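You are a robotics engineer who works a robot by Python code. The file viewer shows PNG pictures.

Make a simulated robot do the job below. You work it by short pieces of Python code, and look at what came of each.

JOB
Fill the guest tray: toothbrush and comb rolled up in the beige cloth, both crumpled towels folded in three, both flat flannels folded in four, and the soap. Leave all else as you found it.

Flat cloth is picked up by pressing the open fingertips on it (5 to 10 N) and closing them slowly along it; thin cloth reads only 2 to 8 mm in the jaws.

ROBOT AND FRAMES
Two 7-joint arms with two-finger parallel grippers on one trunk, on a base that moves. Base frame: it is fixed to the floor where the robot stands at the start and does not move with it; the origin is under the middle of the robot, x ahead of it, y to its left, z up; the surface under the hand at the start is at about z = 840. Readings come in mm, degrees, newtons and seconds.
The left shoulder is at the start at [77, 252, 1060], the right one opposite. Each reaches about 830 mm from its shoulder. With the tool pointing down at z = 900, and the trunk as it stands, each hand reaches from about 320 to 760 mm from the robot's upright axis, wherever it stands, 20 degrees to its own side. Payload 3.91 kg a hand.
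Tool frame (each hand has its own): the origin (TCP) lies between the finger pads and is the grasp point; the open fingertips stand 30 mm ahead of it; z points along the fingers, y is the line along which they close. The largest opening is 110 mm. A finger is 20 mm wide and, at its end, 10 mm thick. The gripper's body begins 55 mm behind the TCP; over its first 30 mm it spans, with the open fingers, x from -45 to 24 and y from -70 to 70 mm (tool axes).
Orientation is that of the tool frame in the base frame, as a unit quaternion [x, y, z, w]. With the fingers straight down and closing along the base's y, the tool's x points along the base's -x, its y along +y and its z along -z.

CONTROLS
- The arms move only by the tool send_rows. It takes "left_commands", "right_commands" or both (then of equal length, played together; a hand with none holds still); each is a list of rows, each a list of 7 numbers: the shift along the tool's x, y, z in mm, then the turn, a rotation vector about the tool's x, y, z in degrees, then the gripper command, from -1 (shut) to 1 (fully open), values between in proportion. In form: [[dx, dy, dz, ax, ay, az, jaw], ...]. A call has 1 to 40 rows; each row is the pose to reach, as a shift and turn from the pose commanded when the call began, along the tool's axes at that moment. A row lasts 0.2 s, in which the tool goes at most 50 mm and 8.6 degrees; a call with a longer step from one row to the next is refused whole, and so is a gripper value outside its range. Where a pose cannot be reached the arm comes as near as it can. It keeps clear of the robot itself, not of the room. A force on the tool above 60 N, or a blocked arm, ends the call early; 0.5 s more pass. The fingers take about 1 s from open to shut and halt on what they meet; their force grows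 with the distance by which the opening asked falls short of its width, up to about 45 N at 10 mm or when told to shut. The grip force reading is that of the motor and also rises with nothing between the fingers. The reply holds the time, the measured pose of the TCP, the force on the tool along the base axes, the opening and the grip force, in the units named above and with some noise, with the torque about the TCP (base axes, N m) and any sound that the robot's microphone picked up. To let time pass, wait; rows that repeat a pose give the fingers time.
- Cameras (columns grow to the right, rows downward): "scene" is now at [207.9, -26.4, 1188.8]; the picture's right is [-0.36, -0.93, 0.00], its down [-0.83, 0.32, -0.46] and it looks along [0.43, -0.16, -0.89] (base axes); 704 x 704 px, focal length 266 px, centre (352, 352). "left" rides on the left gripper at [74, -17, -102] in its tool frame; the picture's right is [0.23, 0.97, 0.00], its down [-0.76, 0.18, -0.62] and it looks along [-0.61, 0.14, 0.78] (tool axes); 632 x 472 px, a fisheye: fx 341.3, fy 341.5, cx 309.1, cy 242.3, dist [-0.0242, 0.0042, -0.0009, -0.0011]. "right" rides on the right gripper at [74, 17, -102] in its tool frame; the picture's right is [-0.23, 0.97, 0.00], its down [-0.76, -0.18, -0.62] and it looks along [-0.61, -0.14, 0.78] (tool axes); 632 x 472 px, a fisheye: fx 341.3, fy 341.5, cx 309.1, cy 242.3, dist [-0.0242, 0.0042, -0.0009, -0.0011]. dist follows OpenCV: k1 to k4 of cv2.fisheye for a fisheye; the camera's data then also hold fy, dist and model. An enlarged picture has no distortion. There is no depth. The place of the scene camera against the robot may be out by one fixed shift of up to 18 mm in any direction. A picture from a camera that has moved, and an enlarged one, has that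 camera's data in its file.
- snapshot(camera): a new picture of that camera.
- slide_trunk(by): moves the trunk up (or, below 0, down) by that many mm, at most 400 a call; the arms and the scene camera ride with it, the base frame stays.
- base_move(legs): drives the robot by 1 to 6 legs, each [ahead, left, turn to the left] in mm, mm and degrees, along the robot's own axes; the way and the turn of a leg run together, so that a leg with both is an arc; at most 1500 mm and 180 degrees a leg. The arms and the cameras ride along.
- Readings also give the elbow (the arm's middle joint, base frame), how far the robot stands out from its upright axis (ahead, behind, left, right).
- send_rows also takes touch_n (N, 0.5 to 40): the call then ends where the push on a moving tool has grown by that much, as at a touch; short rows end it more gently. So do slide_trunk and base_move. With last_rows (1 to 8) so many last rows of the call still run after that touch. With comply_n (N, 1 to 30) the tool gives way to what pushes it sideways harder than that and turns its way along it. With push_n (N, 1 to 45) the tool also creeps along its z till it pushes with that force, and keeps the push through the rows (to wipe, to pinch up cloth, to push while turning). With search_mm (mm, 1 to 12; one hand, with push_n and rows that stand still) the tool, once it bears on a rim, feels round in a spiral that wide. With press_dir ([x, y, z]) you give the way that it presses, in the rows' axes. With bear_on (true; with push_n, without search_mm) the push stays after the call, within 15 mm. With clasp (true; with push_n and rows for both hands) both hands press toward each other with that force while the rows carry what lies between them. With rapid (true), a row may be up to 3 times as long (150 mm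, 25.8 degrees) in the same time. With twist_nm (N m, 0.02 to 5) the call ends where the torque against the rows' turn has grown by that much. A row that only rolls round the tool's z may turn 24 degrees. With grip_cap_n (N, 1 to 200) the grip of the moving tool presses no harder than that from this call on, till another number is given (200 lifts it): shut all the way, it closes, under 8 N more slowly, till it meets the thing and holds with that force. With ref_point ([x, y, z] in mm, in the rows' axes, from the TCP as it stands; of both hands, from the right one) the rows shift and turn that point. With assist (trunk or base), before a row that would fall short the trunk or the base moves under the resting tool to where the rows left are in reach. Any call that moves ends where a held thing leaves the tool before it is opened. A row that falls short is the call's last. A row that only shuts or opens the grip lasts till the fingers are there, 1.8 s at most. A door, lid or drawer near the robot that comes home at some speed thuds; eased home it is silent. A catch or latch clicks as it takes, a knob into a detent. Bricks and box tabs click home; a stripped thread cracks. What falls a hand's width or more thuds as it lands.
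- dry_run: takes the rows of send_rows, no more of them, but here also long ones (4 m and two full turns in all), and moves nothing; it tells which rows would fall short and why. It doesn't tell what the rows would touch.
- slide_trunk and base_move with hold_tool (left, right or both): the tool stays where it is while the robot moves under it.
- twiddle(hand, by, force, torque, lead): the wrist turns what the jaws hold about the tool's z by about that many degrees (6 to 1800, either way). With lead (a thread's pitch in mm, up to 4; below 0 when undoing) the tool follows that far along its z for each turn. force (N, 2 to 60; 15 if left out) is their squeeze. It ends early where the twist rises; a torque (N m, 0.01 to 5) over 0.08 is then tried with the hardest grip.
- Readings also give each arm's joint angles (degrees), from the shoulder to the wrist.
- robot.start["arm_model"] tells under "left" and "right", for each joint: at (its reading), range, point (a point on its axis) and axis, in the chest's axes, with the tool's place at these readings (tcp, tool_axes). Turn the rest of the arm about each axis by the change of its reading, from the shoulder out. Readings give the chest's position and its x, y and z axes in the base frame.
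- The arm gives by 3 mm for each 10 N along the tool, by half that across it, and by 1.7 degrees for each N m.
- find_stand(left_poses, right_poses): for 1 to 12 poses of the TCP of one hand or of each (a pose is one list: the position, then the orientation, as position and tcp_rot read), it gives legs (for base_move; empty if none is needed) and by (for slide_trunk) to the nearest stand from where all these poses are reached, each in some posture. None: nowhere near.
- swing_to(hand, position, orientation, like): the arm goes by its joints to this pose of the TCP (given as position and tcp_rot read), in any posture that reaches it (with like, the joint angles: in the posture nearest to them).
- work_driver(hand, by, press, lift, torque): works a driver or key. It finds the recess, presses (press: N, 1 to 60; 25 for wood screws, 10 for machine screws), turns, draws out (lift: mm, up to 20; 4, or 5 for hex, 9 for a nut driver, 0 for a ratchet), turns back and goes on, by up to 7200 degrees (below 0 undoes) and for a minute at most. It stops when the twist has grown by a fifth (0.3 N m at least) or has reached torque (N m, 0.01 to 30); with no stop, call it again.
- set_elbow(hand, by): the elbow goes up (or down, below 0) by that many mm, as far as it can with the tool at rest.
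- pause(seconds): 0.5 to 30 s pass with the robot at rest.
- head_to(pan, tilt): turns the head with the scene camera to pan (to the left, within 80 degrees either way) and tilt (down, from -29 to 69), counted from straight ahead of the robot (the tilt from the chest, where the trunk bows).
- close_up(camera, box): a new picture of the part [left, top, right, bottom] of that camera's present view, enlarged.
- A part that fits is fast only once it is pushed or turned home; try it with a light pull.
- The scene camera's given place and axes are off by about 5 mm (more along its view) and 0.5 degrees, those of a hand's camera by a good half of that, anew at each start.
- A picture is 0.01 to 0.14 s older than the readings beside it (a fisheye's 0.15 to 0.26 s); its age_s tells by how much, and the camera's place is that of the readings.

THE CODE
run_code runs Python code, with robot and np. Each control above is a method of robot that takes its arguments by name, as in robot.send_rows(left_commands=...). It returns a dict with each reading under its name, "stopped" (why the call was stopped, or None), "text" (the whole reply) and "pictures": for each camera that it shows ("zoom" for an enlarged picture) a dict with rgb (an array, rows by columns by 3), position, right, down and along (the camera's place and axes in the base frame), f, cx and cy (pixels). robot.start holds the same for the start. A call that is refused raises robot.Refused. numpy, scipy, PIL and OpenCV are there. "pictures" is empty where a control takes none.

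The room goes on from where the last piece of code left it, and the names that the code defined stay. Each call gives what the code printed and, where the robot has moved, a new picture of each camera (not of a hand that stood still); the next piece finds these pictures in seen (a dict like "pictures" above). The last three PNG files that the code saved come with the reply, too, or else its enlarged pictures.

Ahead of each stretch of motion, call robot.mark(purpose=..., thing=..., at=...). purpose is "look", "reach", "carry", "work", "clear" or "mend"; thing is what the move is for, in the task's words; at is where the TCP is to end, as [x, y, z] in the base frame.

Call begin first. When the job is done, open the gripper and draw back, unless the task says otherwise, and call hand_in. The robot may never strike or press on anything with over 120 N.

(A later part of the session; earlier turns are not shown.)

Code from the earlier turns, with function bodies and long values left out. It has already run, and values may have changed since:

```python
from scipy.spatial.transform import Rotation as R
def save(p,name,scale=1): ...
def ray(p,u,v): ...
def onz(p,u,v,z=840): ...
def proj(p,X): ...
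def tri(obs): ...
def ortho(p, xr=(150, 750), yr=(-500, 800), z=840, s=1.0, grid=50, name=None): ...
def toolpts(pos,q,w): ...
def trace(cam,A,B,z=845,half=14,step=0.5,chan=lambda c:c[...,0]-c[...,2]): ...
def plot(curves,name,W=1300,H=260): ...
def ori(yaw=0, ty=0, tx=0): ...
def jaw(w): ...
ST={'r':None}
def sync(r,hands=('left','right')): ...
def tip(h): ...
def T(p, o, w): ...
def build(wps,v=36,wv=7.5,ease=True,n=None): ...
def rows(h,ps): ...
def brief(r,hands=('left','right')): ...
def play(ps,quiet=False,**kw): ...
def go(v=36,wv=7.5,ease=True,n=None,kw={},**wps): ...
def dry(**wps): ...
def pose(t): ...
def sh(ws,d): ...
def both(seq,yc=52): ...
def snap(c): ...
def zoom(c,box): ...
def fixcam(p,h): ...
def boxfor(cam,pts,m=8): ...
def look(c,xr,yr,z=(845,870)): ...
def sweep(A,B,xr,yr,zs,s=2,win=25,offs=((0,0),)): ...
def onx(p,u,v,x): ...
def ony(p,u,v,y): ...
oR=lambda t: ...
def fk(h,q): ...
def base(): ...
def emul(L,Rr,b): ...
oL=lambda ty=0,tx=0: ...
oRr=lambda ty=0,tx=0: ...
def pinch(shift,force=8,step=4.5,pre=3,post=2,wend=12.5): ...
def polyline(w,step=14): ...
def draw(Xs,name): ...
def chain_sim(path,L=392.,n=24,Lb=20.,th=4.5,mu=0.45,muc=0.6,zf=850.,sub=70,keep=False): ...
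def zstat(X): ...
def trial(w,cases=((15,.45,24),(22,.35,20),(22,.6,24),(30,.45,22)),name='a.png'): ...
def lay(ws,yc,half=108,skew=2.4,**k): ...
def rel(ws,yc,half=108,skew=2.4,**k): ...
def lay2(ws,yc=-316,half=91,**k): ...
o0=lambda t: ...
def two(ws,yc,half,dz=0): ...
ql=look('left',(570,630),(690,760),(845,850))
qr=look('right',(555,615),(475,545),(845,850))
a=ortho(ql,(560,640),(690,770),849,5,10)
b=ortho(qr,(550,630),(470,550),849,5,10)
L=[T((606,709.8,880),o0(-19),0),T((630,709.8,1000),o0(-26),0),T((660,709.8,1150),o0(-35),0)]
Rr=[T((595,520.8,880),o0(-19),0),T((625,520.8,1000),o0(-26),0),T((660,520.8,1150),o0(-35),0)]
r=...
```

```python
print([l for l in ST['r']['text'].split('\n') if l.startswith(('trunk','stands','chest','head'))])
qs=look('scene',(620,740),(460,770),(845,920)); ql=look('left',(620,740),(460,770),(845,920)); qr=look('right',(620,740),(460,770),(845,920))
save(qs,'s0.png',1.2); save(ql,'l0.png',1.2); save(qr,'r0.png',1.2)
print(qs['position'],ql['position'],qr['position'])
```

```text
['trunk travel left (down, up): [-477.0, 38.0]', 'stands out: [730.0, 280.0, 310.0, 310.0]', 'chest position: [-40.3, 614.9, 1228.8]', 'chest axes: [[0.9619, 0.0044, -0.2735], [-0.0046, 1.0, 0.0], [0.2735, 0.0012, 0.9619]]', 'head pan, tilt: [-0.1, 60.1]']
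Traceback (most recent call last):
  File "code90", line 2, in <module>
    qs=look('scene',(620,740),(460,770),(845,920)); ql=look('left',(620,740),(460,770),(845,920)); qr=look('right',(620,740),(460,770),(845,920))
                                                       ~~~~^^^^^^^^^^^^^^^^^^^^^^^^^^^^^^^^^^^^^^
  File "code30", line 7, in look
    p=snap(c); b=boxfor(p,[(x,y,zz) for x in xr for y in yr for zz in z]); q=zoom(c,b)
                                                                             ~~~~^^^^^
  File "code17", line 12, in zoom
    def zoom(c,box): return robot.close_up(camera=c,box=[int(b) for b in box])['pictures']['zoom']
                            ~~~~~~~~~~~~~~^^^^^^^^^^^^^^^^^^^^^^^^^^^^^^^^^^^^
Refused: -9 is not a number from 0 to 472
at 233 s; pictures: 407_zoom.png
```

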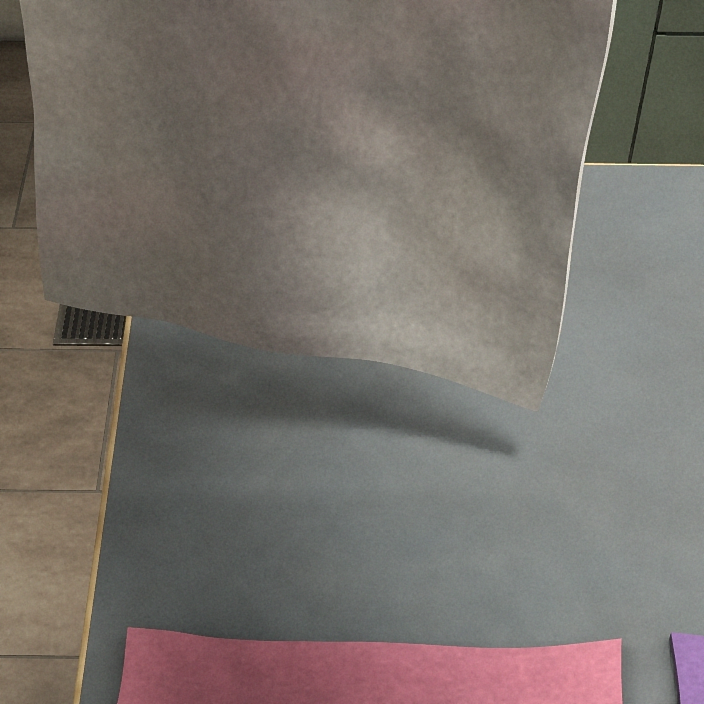

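```python
qs=look('scene',(620,740),(460,790),(845,920)); save(qs,'s0.png',1)
qf=look('scene',(600,720),(450,790),(845,1300)); save(qf,'s1.png',1.4)
print(qs['position'])
```

```text
[  80.5  615.3 1368.7]
at 233 s; pictures: s0.png, s1.png
```

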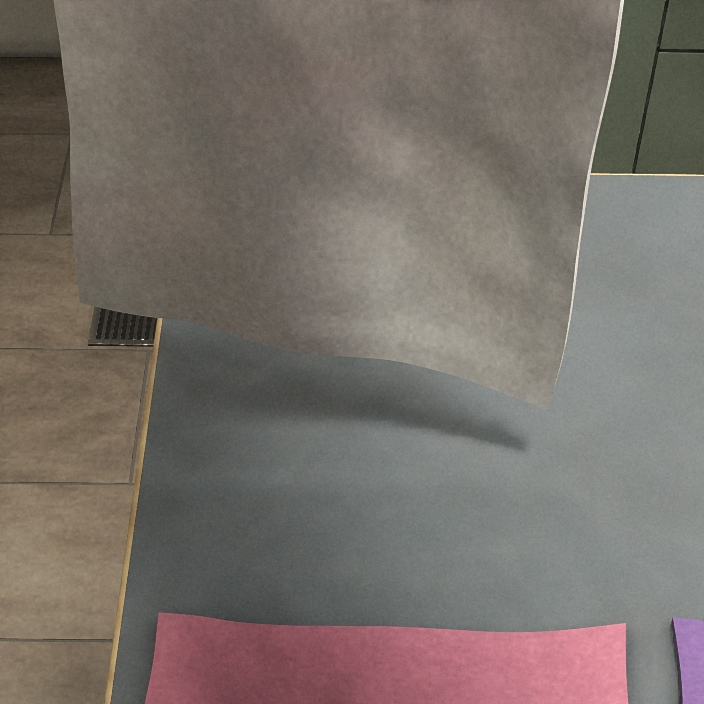

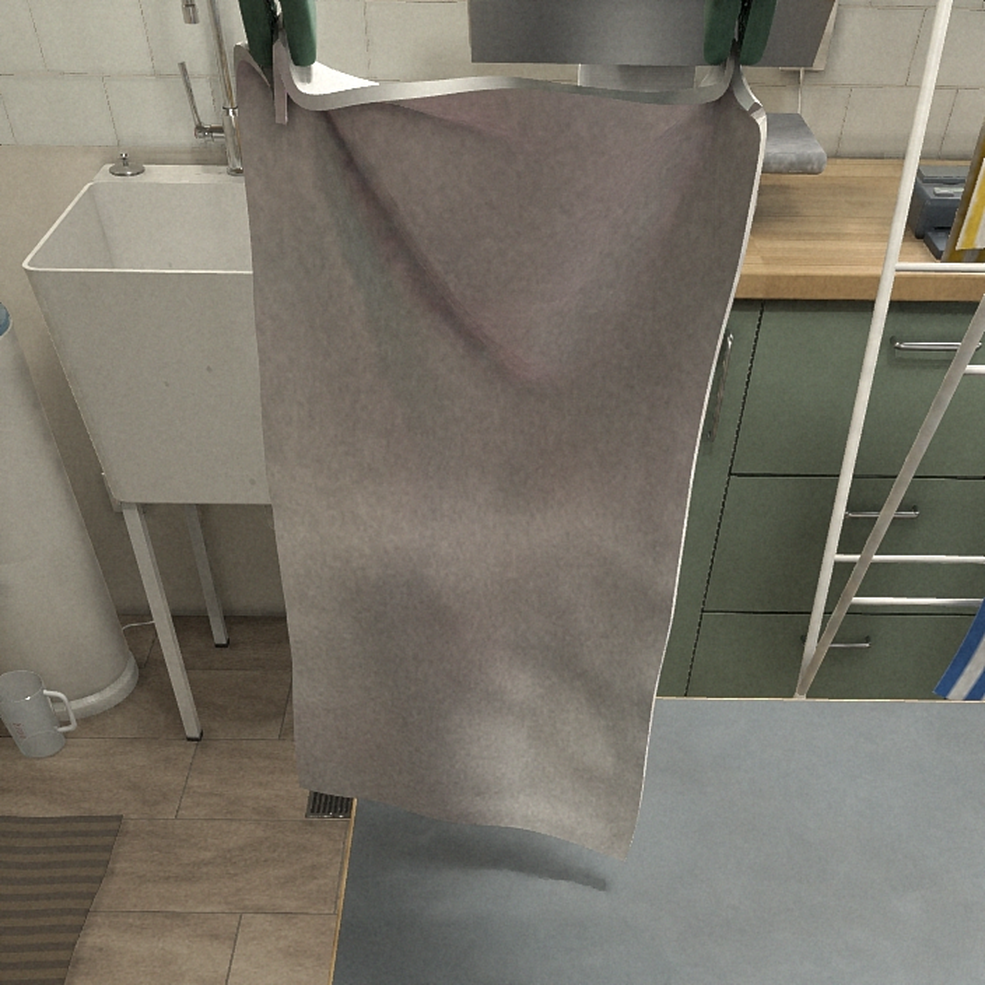

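```python
for z in (865,875,885,895,905):
    A=onz(qs,81,302,z);M=onz(qs,330,355,z);B=onz(qs,549,407,z)
    print(z,A.round(0),M.round(0),B.round(0),np.linalg.norm(A-B).round(0))
for x,z,t in [(665,1330,-48),(650,1330,-46),(660,1335,-52),(690,1300,-52),(715,1290,-55)]:
    L,Rr=two([(x,z,t)],615.5,93); print(x,z,t); dry(left=L,right=Rr)
```

```text
865 [749. 794. 865.] [701. 640. 865.] [657. 513. 865.] 296.0
875 [736. 790. 875.] [689. 640. 875.] [646. 515. 875.] 290.0
885 [722. 787. 885.] [676. 639. 885.] [634. 517. 885.] 284.0
895 [709. 783. 895.] [664. 639. 895.] [623. 519. 895.] 278.0
905 [696. 780. 905.] [652. 638. 905.] [611. 521. 905.] 272.0
665 1330 -48
every row is in reach
650 1330 -46
every row is in reach
660 1335 -52
every row is in reach
690 1300 -52
every row is in reach
715 1290 -55
every row is in reach
at 233 s; pictures: scene
```

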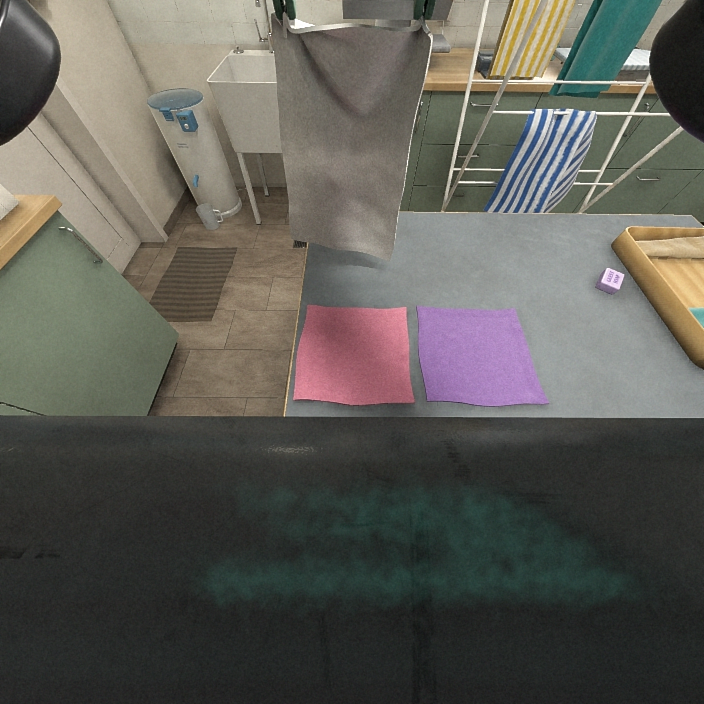

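```python
robot.mark(purpose='carry',thing='white towel',at=[650,710,1330])
r=go(left=[T((672,710,1308),o0(-50),0)],right=[T((672,521,1324),o0(-50),0)],n=4)
r=robot.pause(seconds=0.5)
qs=look('scene',(620,740),(460,790),(865,950)); save(qs,'s0.png',1)
qf=look('scene',(600,720),(450,790),(865,1300)); save(qf,'s1.png',1.4)
```

```text
left tcp [646.1, 709.3, 1330.7] tip [ 669.   709.5 1311.4] F [0.1, 0.5, -0.7] w 4.7 gf 9.0 j [124.5, 10.4, -79.4, 55.5, 61.9, -76.5, 45.4]
right tcp [646.4, 521.5, 1346.6] tip [ 669.3  521.4 1327.2] F [-0.3, 1.2, 0.0] w 2.7 gf 44.9 j [128.6, 10.2, -84.9, 53.2, -112.0, 74.7, -135.1]
t 233.9 stopped None base [-51.9, 614.6, 0.5] chest [-41.9, 614.9, 1229.0] ["left joints allow a turn about the tool's z of: [220.0, -130.0]", "right joints allow a turn about the tool's z of: [320.0, -40.0]"]
at 235 s; pictures: scene, right, left, s0.png, s1.png
```

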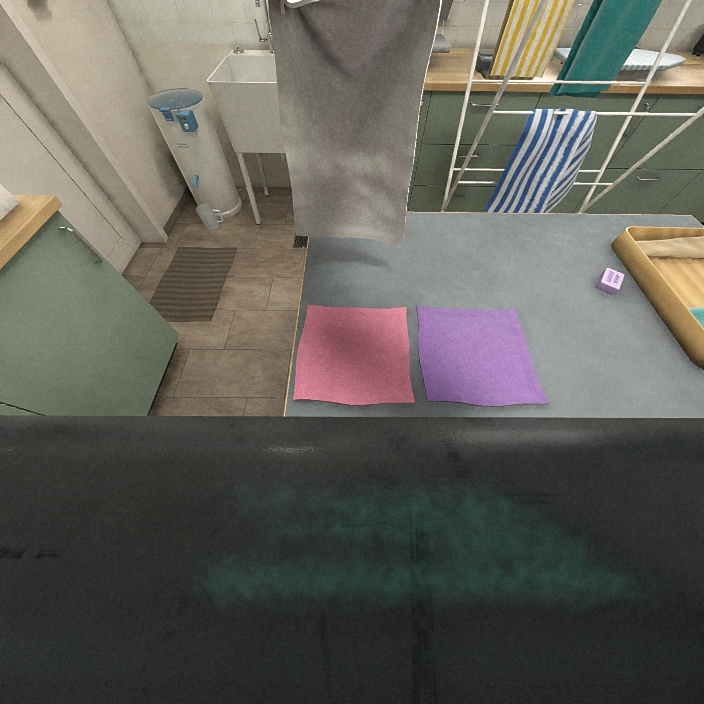

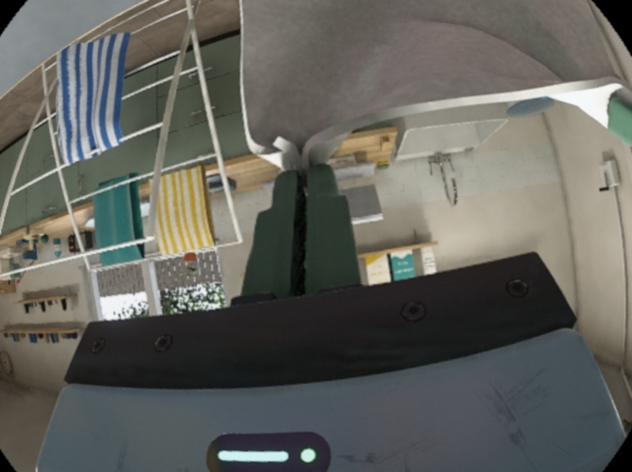

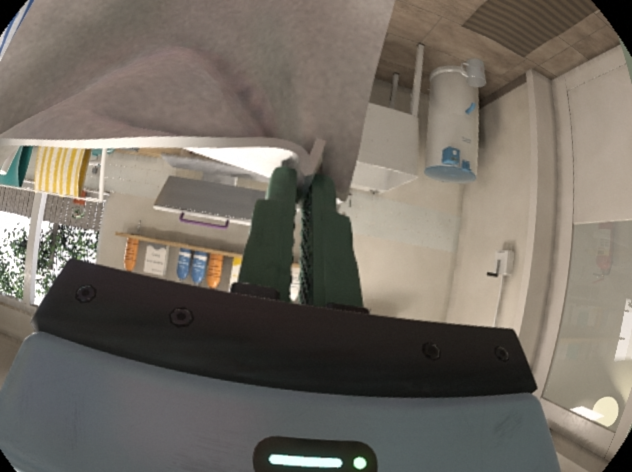

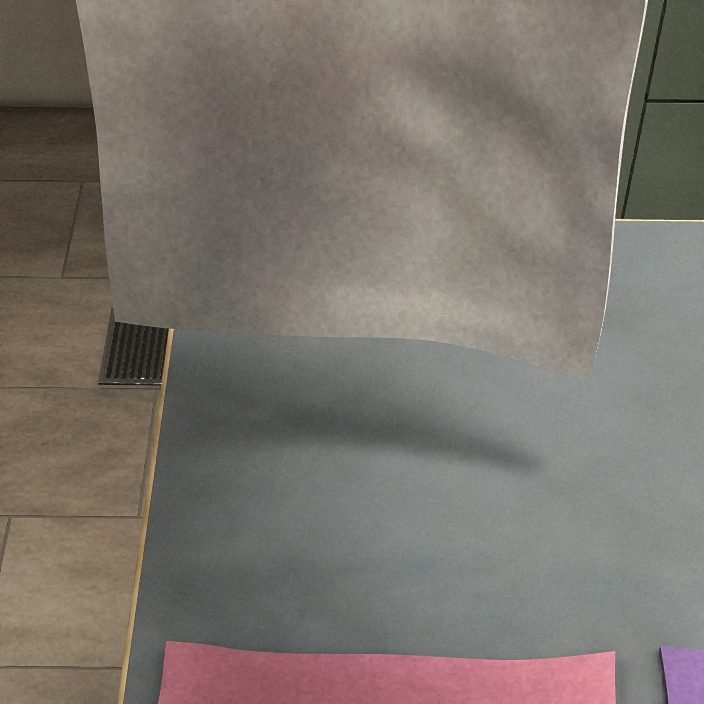

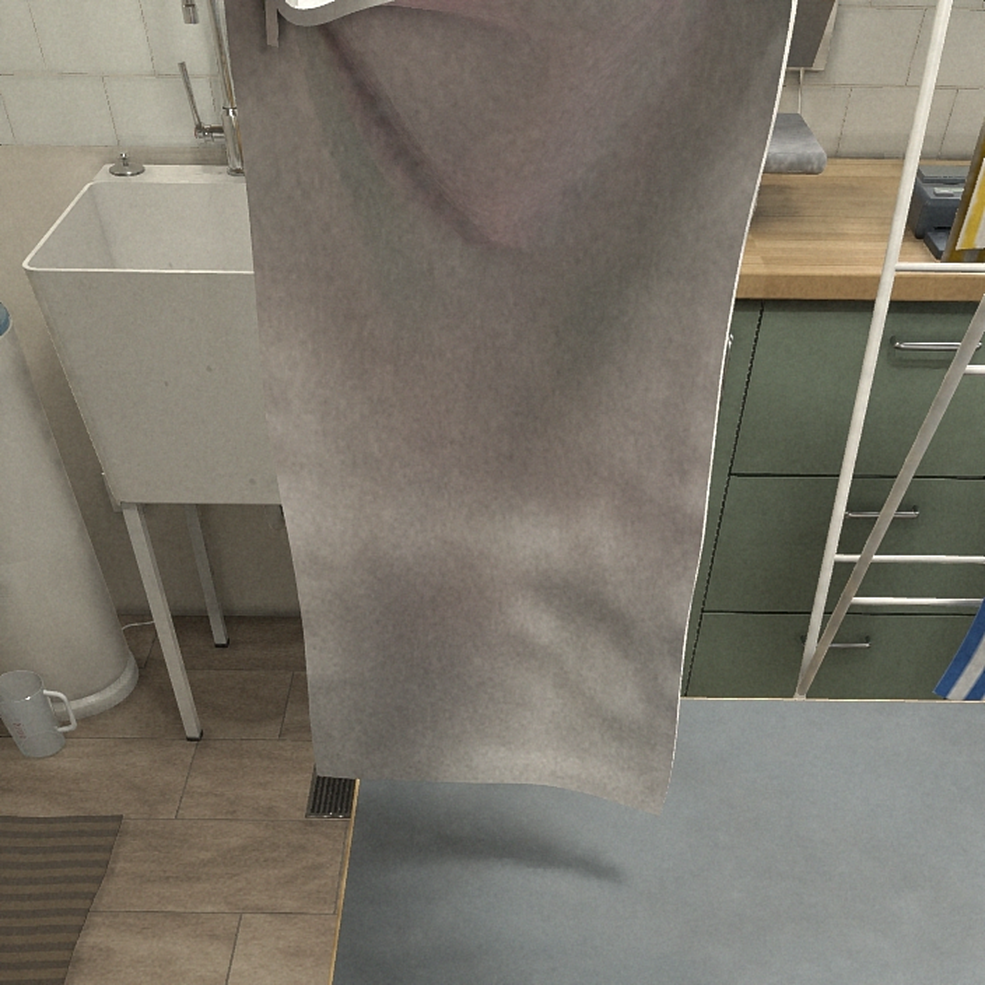

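```python
for z in (900,910,920,930,940):
    A=onz(qs,115,321,z);M=onz(qs,350,337,z);B=onz(qs,588,381,z)
    print(z,A.round(0),M.round(0),B.round(0),np.linalg.norm(A-B).round(0))
```

```text
900 [722. 770. 900.] [708. 628. 900.] [669. 489. 900.] 285.0
910 [709. 766. 910.] [695. 628. 910.] [657. 492. 910.] 279.0
920 [695. 763. 920.] [681. 627. 920.] [644. 495. 920.] 273.0
930 [681. 760. 930.] [668. 627. 930.] [632. 498. 930.] 267.0
940 [668. 757. 940.] [654. 627. 940.] [619. 500. 940.] 261.0
at 235 s; pictures: none, as the robot has not moved
```

```python
robot.mark(purpose='carry',thing='white towel',at=[645,-243,1330])
r=robot.base_move(legs=[[2,-922,-1.4]]); sync(r); brief(r)
qs=look('scene',(340,790),(-500,-140),(850,950)); save(qs,'s0.png',1.4)
```

```text
left tcp [641.2, -234.9, 1330.8] tip [ 664.1 -235.4 1311.5] F [-0.2, 0.0, -0.5] w 4.7 gf 9.4 j [124.5, 10.4, -79.4, 55.5, 61.9, -76.6, 45.3]
right tcp [635.7, -422.6, 1346.5] tip [ 658.6 -423.3 1327.1] F [-0.3, 1.4, 0.1] w 2.7 gf 45.0 j [128.6, 10.2, -84.9, 53.1, -112.0, 74.7, -135.1]
t 243.5 stopped None base [-63.0, -310.1, -1.5] chest [-49.6, -308.6, 1229.1] []
at 244 s; pictures: scene, right, left, s0.png
```

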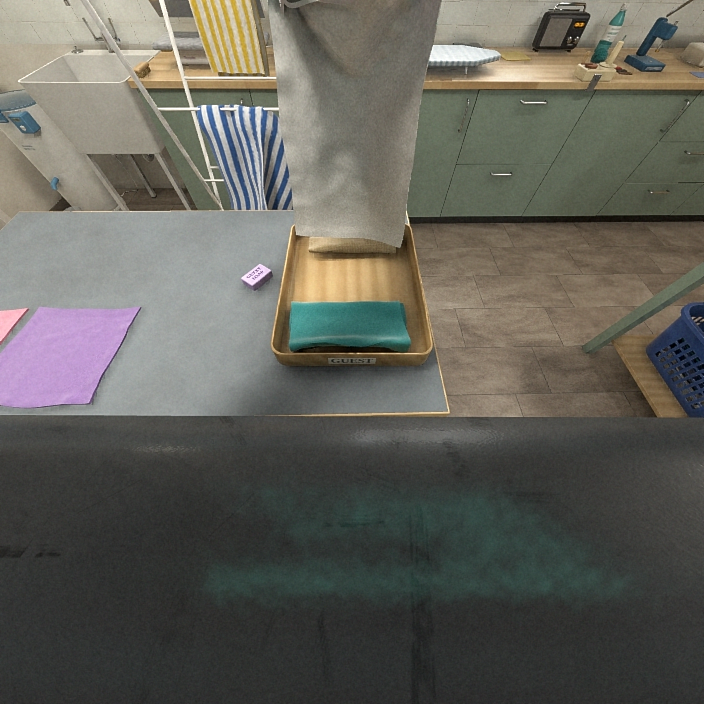

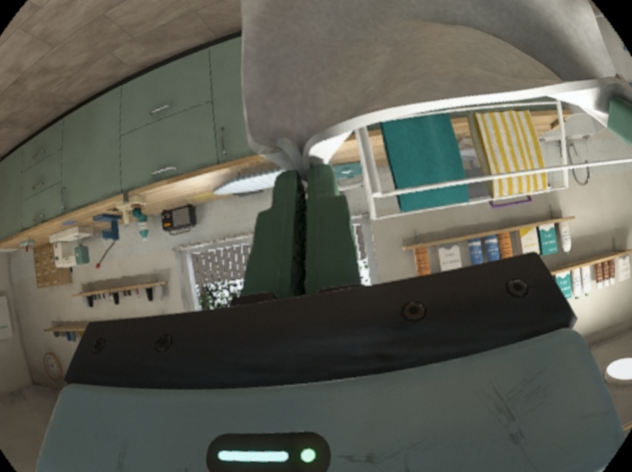

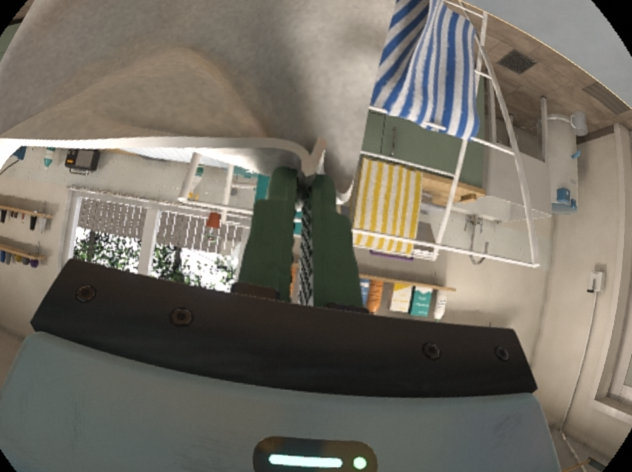

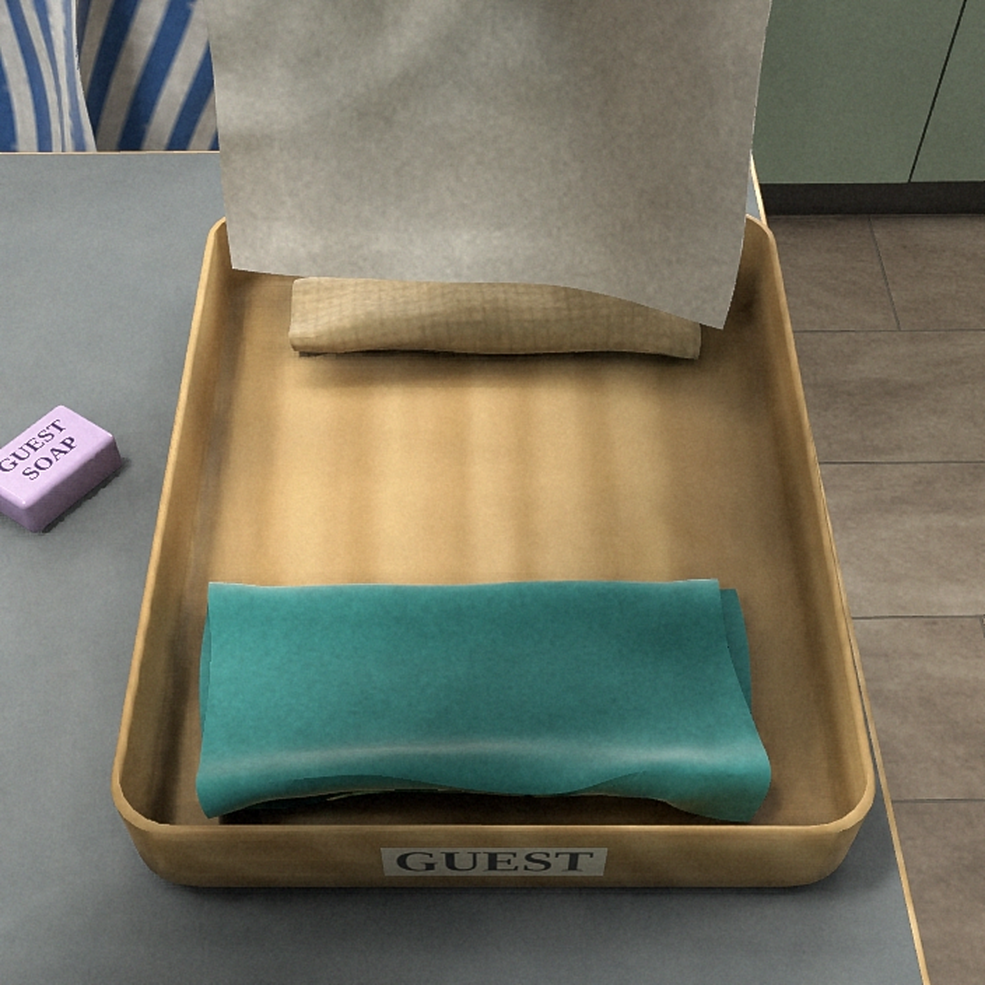

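```python
s=1.4
for nm,u,v,z in [('tealfarL',210,583,862),('tealfarR',718,580,862),('tealbotR',738,590,853),('tealnearL',205,812,860),('tealnearR',760,818,856),('rollL',297,354,851),('rollM',500,353,851),('rollR',697,358,851),('rimL',167,480,895),('rimR',818,480,895),('wA',232,268,930),('wM',480,282,930),('wB',723,328,930)]:
    print(nm,onz(qs,u/s,v/s,z).round(0))
HD=-1.4
def ow(t): return R.from_euler('z',HD,degrees=True)*ori(0,t,0)
def wl(ws,yc=-325,half=94):
    # ws: x,z,tilt,dx,dz (left minus right),w
    L=[];Rr=[]
    for x,z,t,dx,dz,w in ws:
        y=yc-(x-610)*0.024
        L.append(T((x+2.3+dx/2,y+half,z+dz/2),ow(t),w)); Rr.append(T((x-2.3-dx/2,y-half,z-dz/2),ow(t),w))
    return dict(left=L,right=Rr)
A=[(690,1285,-52,0,-21,0),(700,1258,-52,0,-21,0),(675,1236,-48,0,-21,0),(600,1212,-42,0,-21,0),(535,1160,-36,0,-21,0)]
B=[(535,1148,-35,0,-21,0),(563,1124,-35,0,-21,0),(625,1066,-33,0,-21,0),(682,1010,-31,0,-21,0)]
C=[(696,992,-30,0,-21,0),(688,970,-27,2,-20,0),(637,920,-22,10,-16,0),(595,890,-18,16,-8,0),(560,876,-15,20,-2,0)]
dry(**wl(A+B+C));
```

```text
tealfarL [ 513. -174.  862.]
tealfarR [ 507. -440.  862.]
tealbotR [ 508. -452.  853.]
tealnearL [ 374. -183.  860.]
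tealnearR [ 366. -445.  856.]
rollL [ 701. -208.  851.]
rollM [ 699. -331.  851.]
rollR [ 691. -450.  851.]
rimL [ 554. -154.  895.]
rimR [ 545. -491.  895.]
wA [ 675. -185.  930.]
wM [ 660. -319.  930.]
wB [ 619. -445.  930.]
every row is in reach
at 245 s; pictures: scene
```

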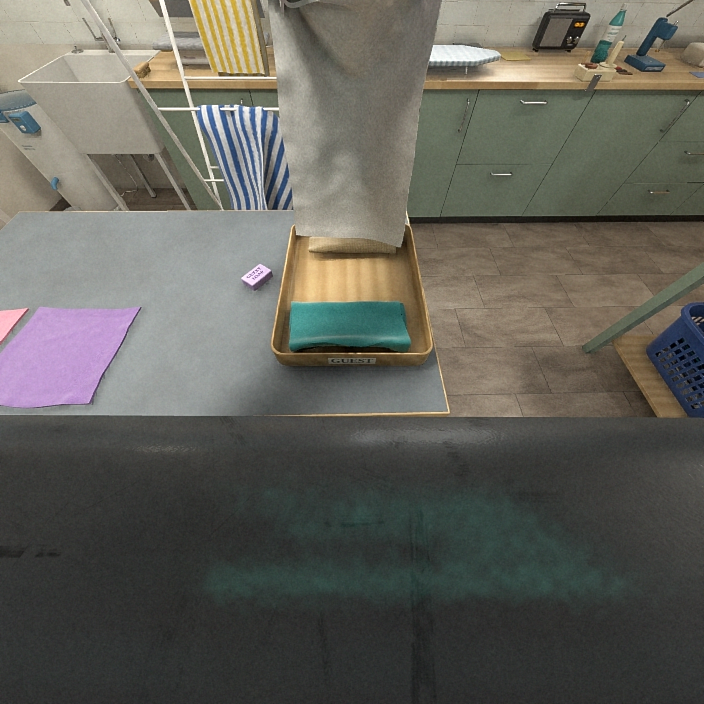

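```python
robot.mark(purpose='work',thing='white towel',at=[510,-228,1175])
A=[(684,1290,-52,0,-20,0),(692,1262,-52,0,-21,0),(662,1236,-48,0,-21,0),(590,1212,-42,0,-21,0),(526,1160,-36,0,-21,0)]
r=go(**wl(A),v=[14,14,18,22,24])
qs=look('scene',(480,740),(-490,-150),(850,980)); save(qs,'s0.png',1.4)
```

```text
left tcp [510.5, -227.6, 1174.0] tip [ 528.1 -228.1 1149.7] F [0.1, 0.3, -0.6] w 4.7 gf 9.3 j [113.0, 26.3, -81.5, 97.7, 63.9, -88.7, 70.0]
right tcp [506.0, -415.5, 1194.7] tip [ 523.7 -416.1 1170.5] F [0.1, 0.8, 0.4] w 2.7 gf 44.5 j [120.6, 26.0, -88.0, 96.2, -110.0, 85.0, -109.1]
t 248.1 stopped None base [-63.0, -310.0, -1.5] chest [-49.3, -308.2, 1228.5] ["left joints allow a turn about the tool's z of: [250.0, -120.0]", "right joints allow a turn about the tool's z of: [300.0, -60.0]"]
at 248 s; pictures: scene, right, left, s0.png
```

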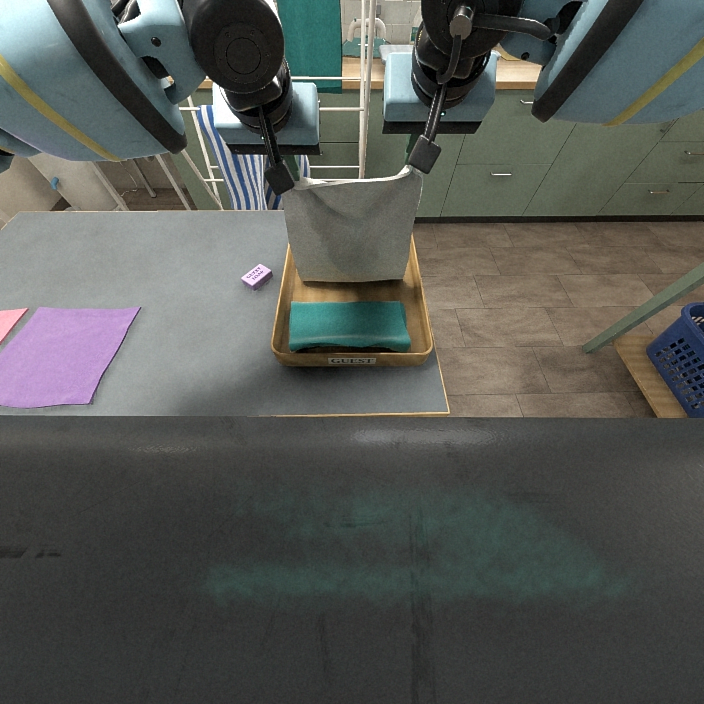

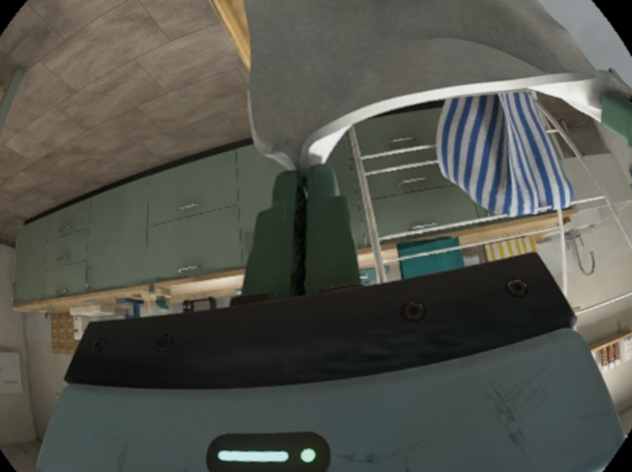

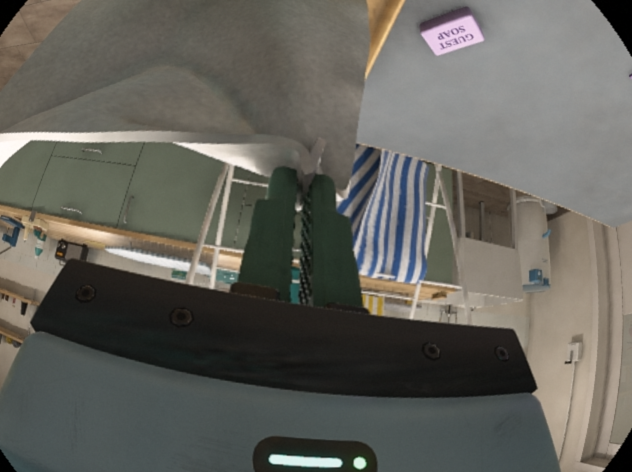

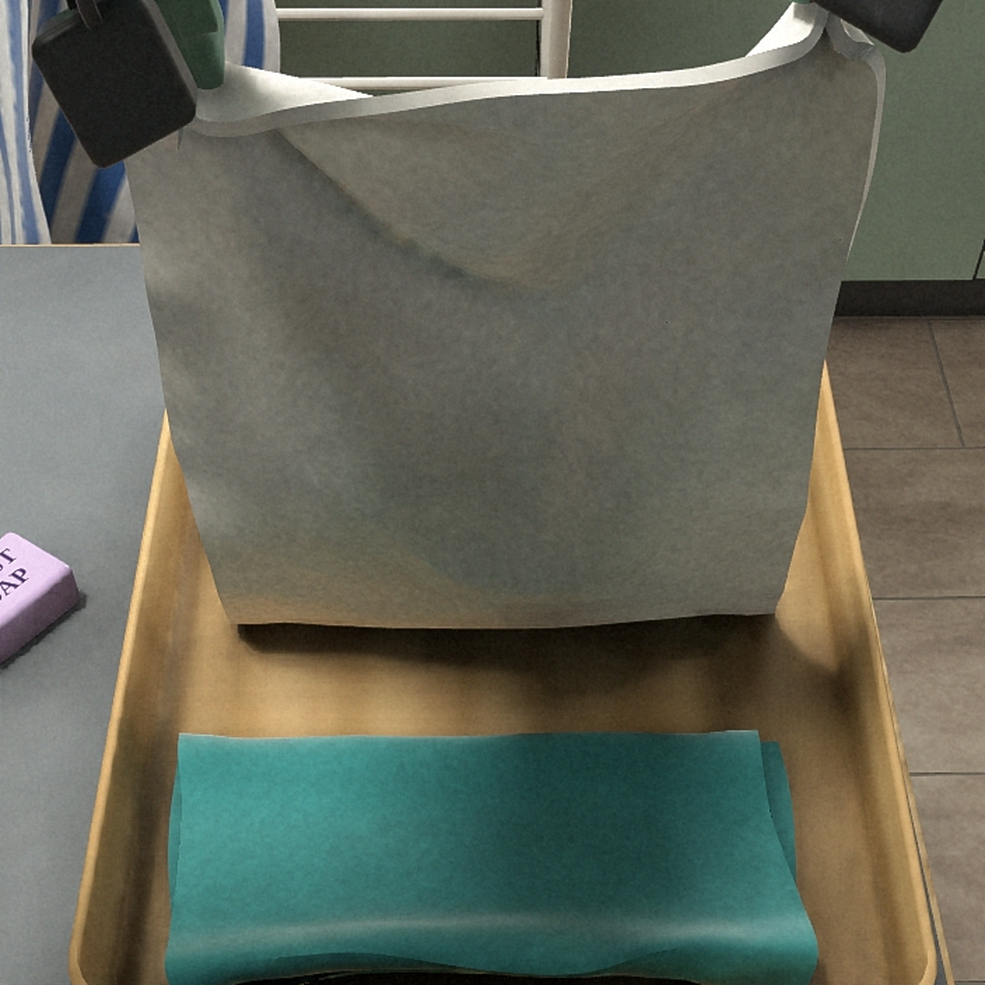

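```python
s=1.4
for u,v in [(238,624),(500,628),(775,614)]:
    print([onz(qs,u/s,v/s,z).round(0) for z in (852,860,870)])
```

```text
[array([ 591., -194.,  852.]), array([ 583., -195.,  860.]), array([ 573., -198.,  870.])]
[array([ 585., -323.,  852.]), array([ 577., -323.,  860.]), array([ 567., -323.,  870.])]
[array([ 591., -460.,  852.]), array([ 583., -458.,  860.]), array([ 573., -455.,  870.])]
at 248 s; pictures: none, as the robot has not moved
```

```python
B=[(526,1138,-35,0,-21,0),(552,1117,-35,0,-21,0),(612,1061,-33,0,-21,0),(667,1005,-31,0,-21,0)]
r=go(**wl(B),v=[14,18,22,22])
qs=look('scene',(480,740),(-490,-150),(850,980)); save(qs,'s0.png',1.4)
```

```text
left tcp [653.6, -231.7, 1020.7] tip [ 669.  -232.1  995. ] F [-0.2, 0.2, -0.4] w 4.7 gf 9.7 j [99.9, 8.6, -85.8, 49.4, 62.0, -65.9, 45.7]
right tcp [649.1, -419.5, 1042.0] tip [ 664.5 -419.8 1016.2] F [-0.4, 0.6, 0.7] w 2.7 gf 44.6 j [104.6, 8.7, -92.1, 49.6, -111.0, 64.9, -133.9]
t 251.6 stopped None base [-63.0, -310.0, -1.5] chest [-50.3, -308.1, 1229.8] ["left joints allow a turn about the tool's z of: [220.0, -130.0]", "right joints allow a turn about the tool's z of: [320.0, -40.0]"]
at 252 s; pictures: scene, right, left, s0.png
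```

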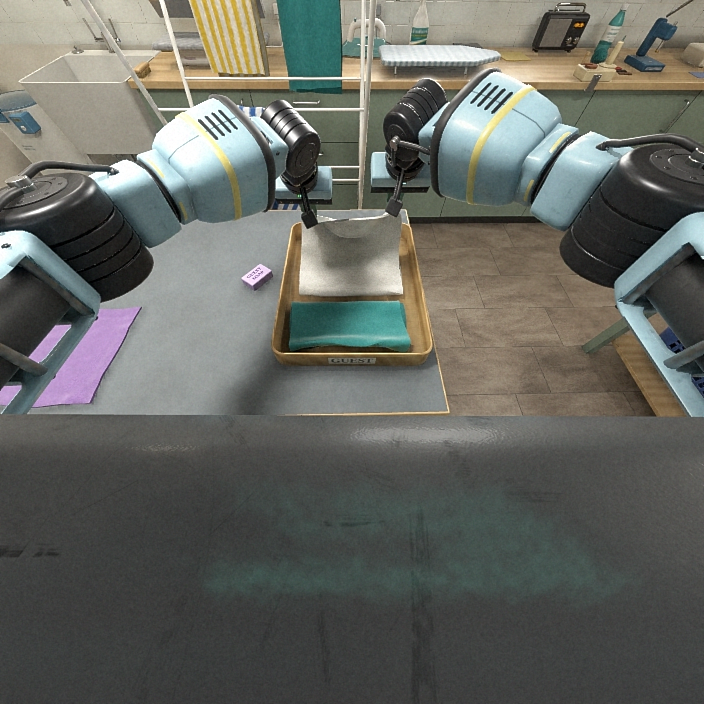

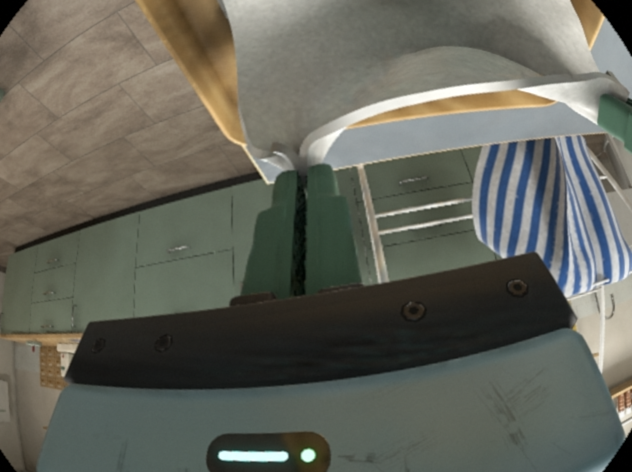

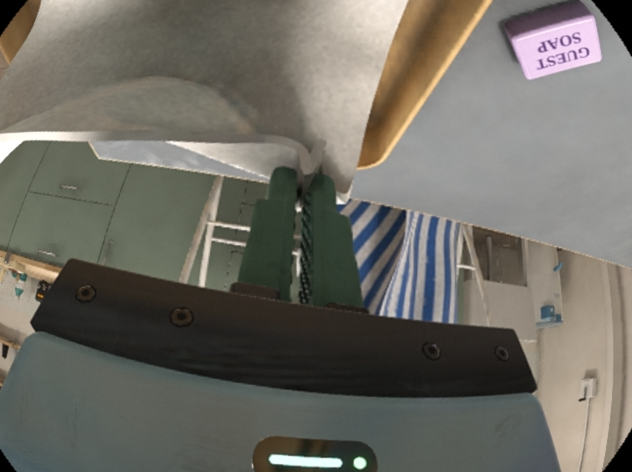

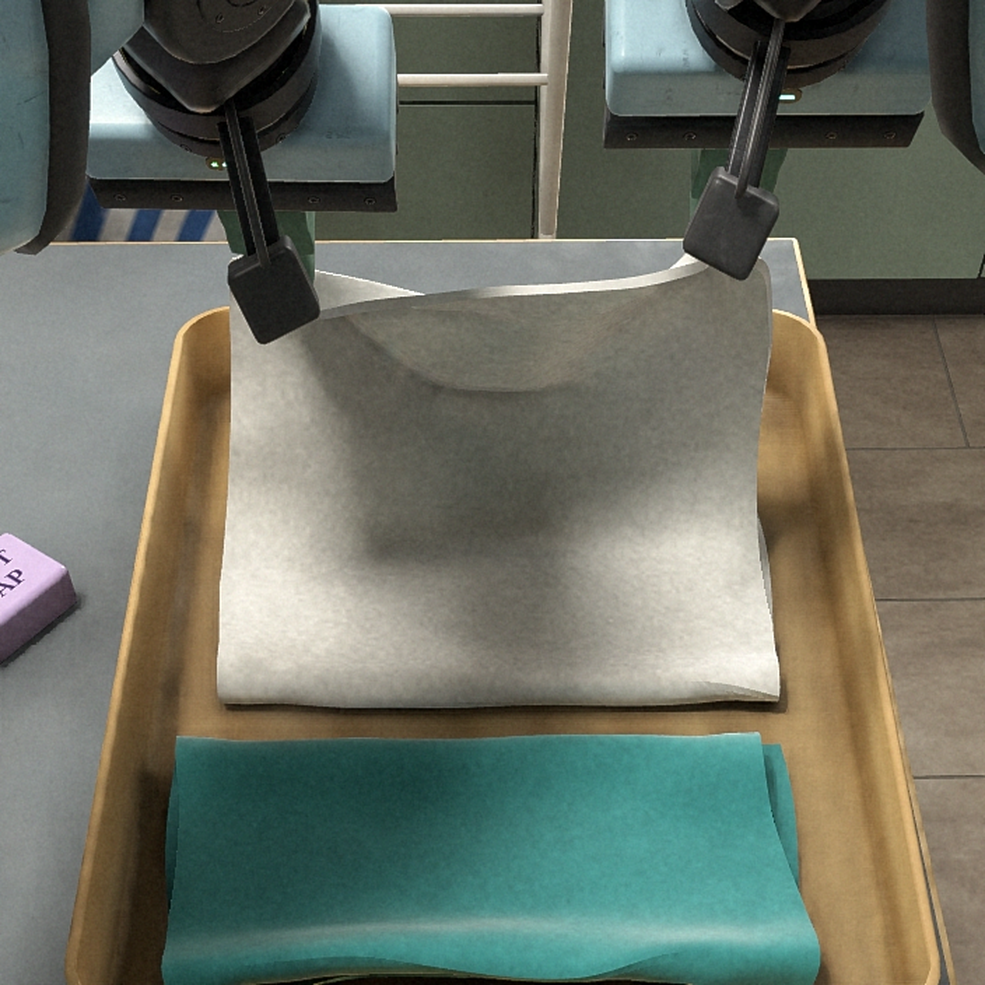

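```python
s=1.4
for u,v in [(219,700),(500,705),(779,697),(760,517)]:
    print([onz(qs,u/s,v/s,z).round(0) for z in (852,856,860)])
# side edges assumed on y planes
Ledge=[(218,690),(220,600),(226,520),(229,440),(231,360),(230,290),(234,260)]
Redge=[(779,690),(772,620),(759,540),(757,470),(762,400),(770,340),(772,290),(765,262)]
q2=look('scene',(600,700),(-480,-400),(850,900)); save(q2,'s1.png',1.2)
ql=look('left',(640,690),(-280,-190),(960,1010)); save(ql,'l0.png',1.2)
qr=look('right',(640,690),(-460,-380),(980,1030)); save(qr,'r0.png',1.2)
```

```text
[array([ 543., -189.,  852.]), array([ 540., -190.,  856.]), array([ 536., -191.,  860.])]
[array([ 537., -322.,  852.]), array([ 533., -322.,  856.]), array([ 529., -322.,  860.])]
[array([ 538., -455.,  852.]), array([ 535., -454.,  856.]), array([ 531., -452.,  860.])]
[array([ 661., -460.,  852.]), array([ 656., -459.,  856.]), array([ 652., -458.,  860.])]
at 252 s; pictures: s1.png, l0.png, r0.png
```

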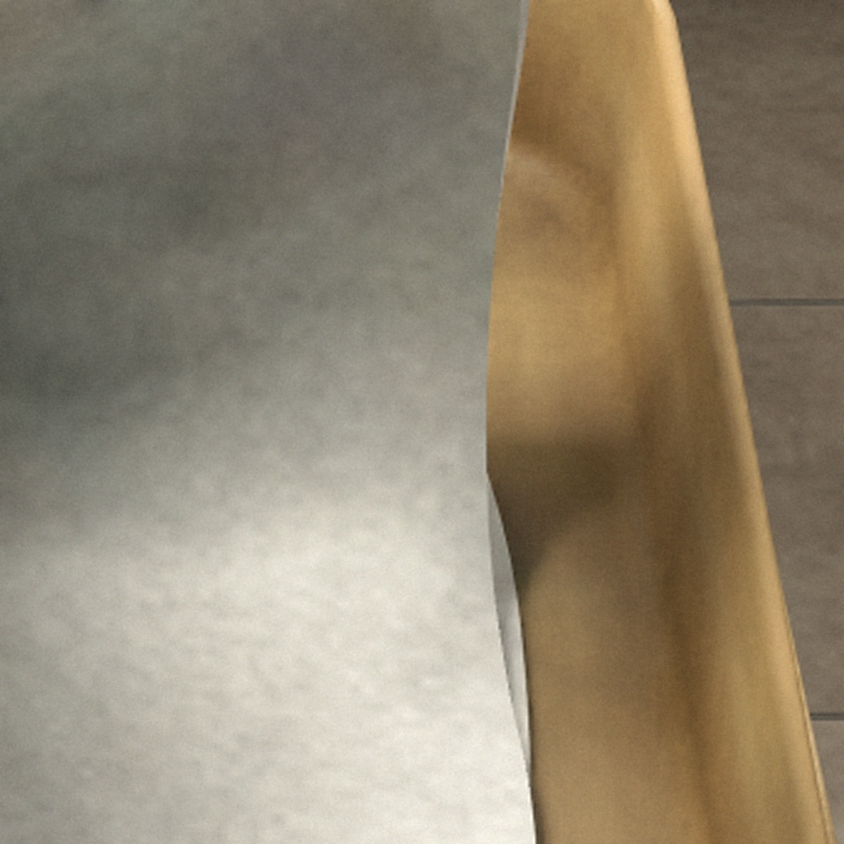

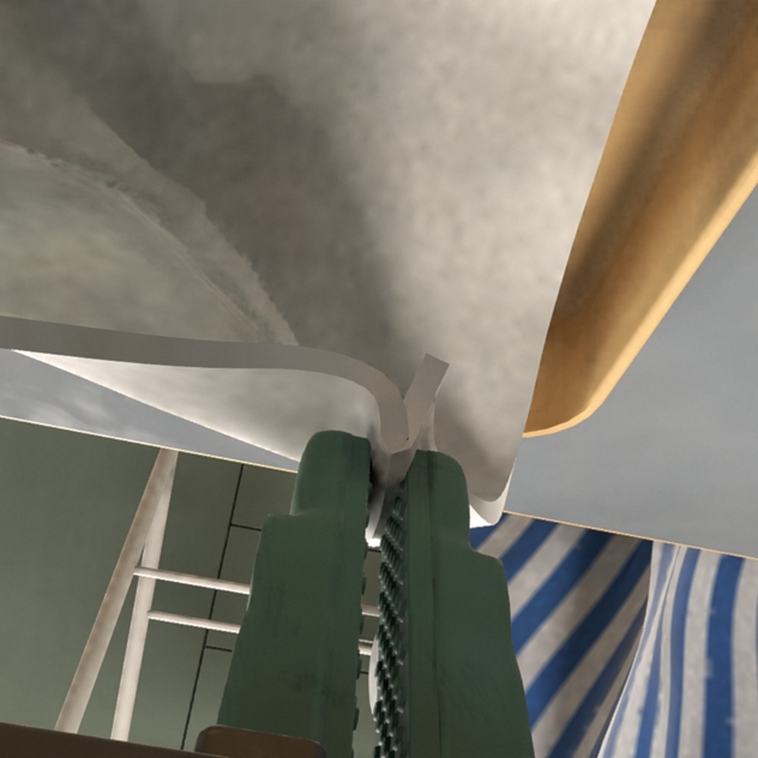

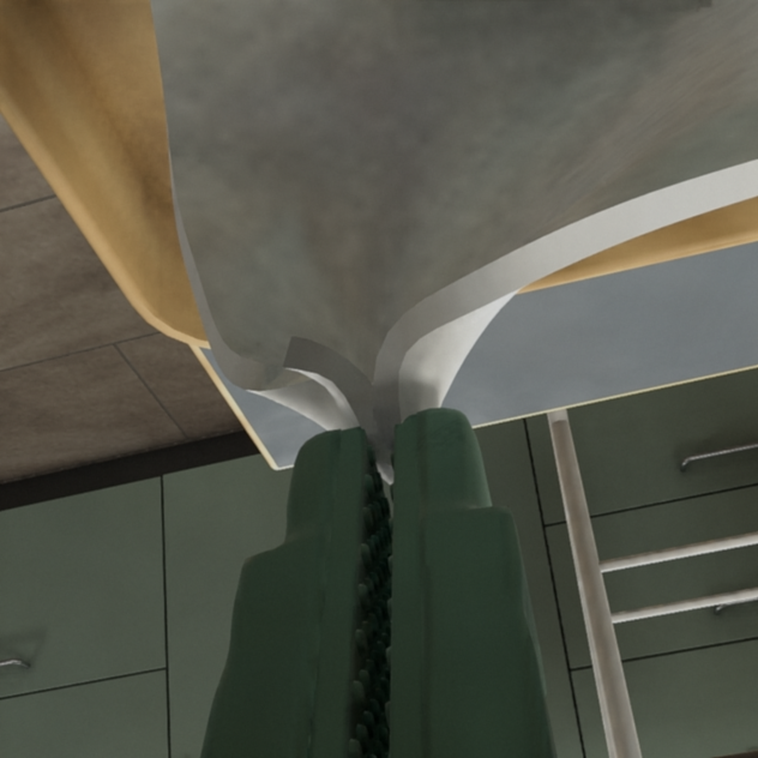

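```python
robot.mark(purpose='work',thing='white towel',at=[556,-228,905])
C=[(686,986,-30,0,-21,0),(678,964,-27,1,-20,0),(628,916,-22,6,-14,0),(590,891,-19,7,-8,0),(564,880,-17,6,-2,0)]
r=go(**wl(C,yc=-323,half=94.5),v=[16,16,20,18,14])
qs=look('scene',(480,740),(-490,-150),(850,900)); save(qs,'s0.png',1.4)
```

```text
left tcp [559.7, -227.5, 907.5] tip [ 568.5 -227.7  878.8] F [0.3, 0.2, -0.3] w 4.7 gf 9.3 j [90.4, 15.4, -88.0, 65.5, 63.5, -71.6, 54.1]
right tcp [549.7, -415.8, 909.6] tip [ 558.5 -416.1  880.9] F [-0.2, 0.5, 0.4] w 2.7 gf 44.8 j [94.9, 15.5, -95.9, 67.0, -110.9, 68.2, -123.2]
t 254.9 stopped None base [-63.0, -310.0, -1.5] chest [-50.0, -308.2, 1229.3] ["left joints allow a turn about the tool's z of: [230.0, -160.0]", "right joints allow a turn about the tool's z of: [320.0, -50.0]"]
at 255 s; pictures: scene, right, left, s0.png
```

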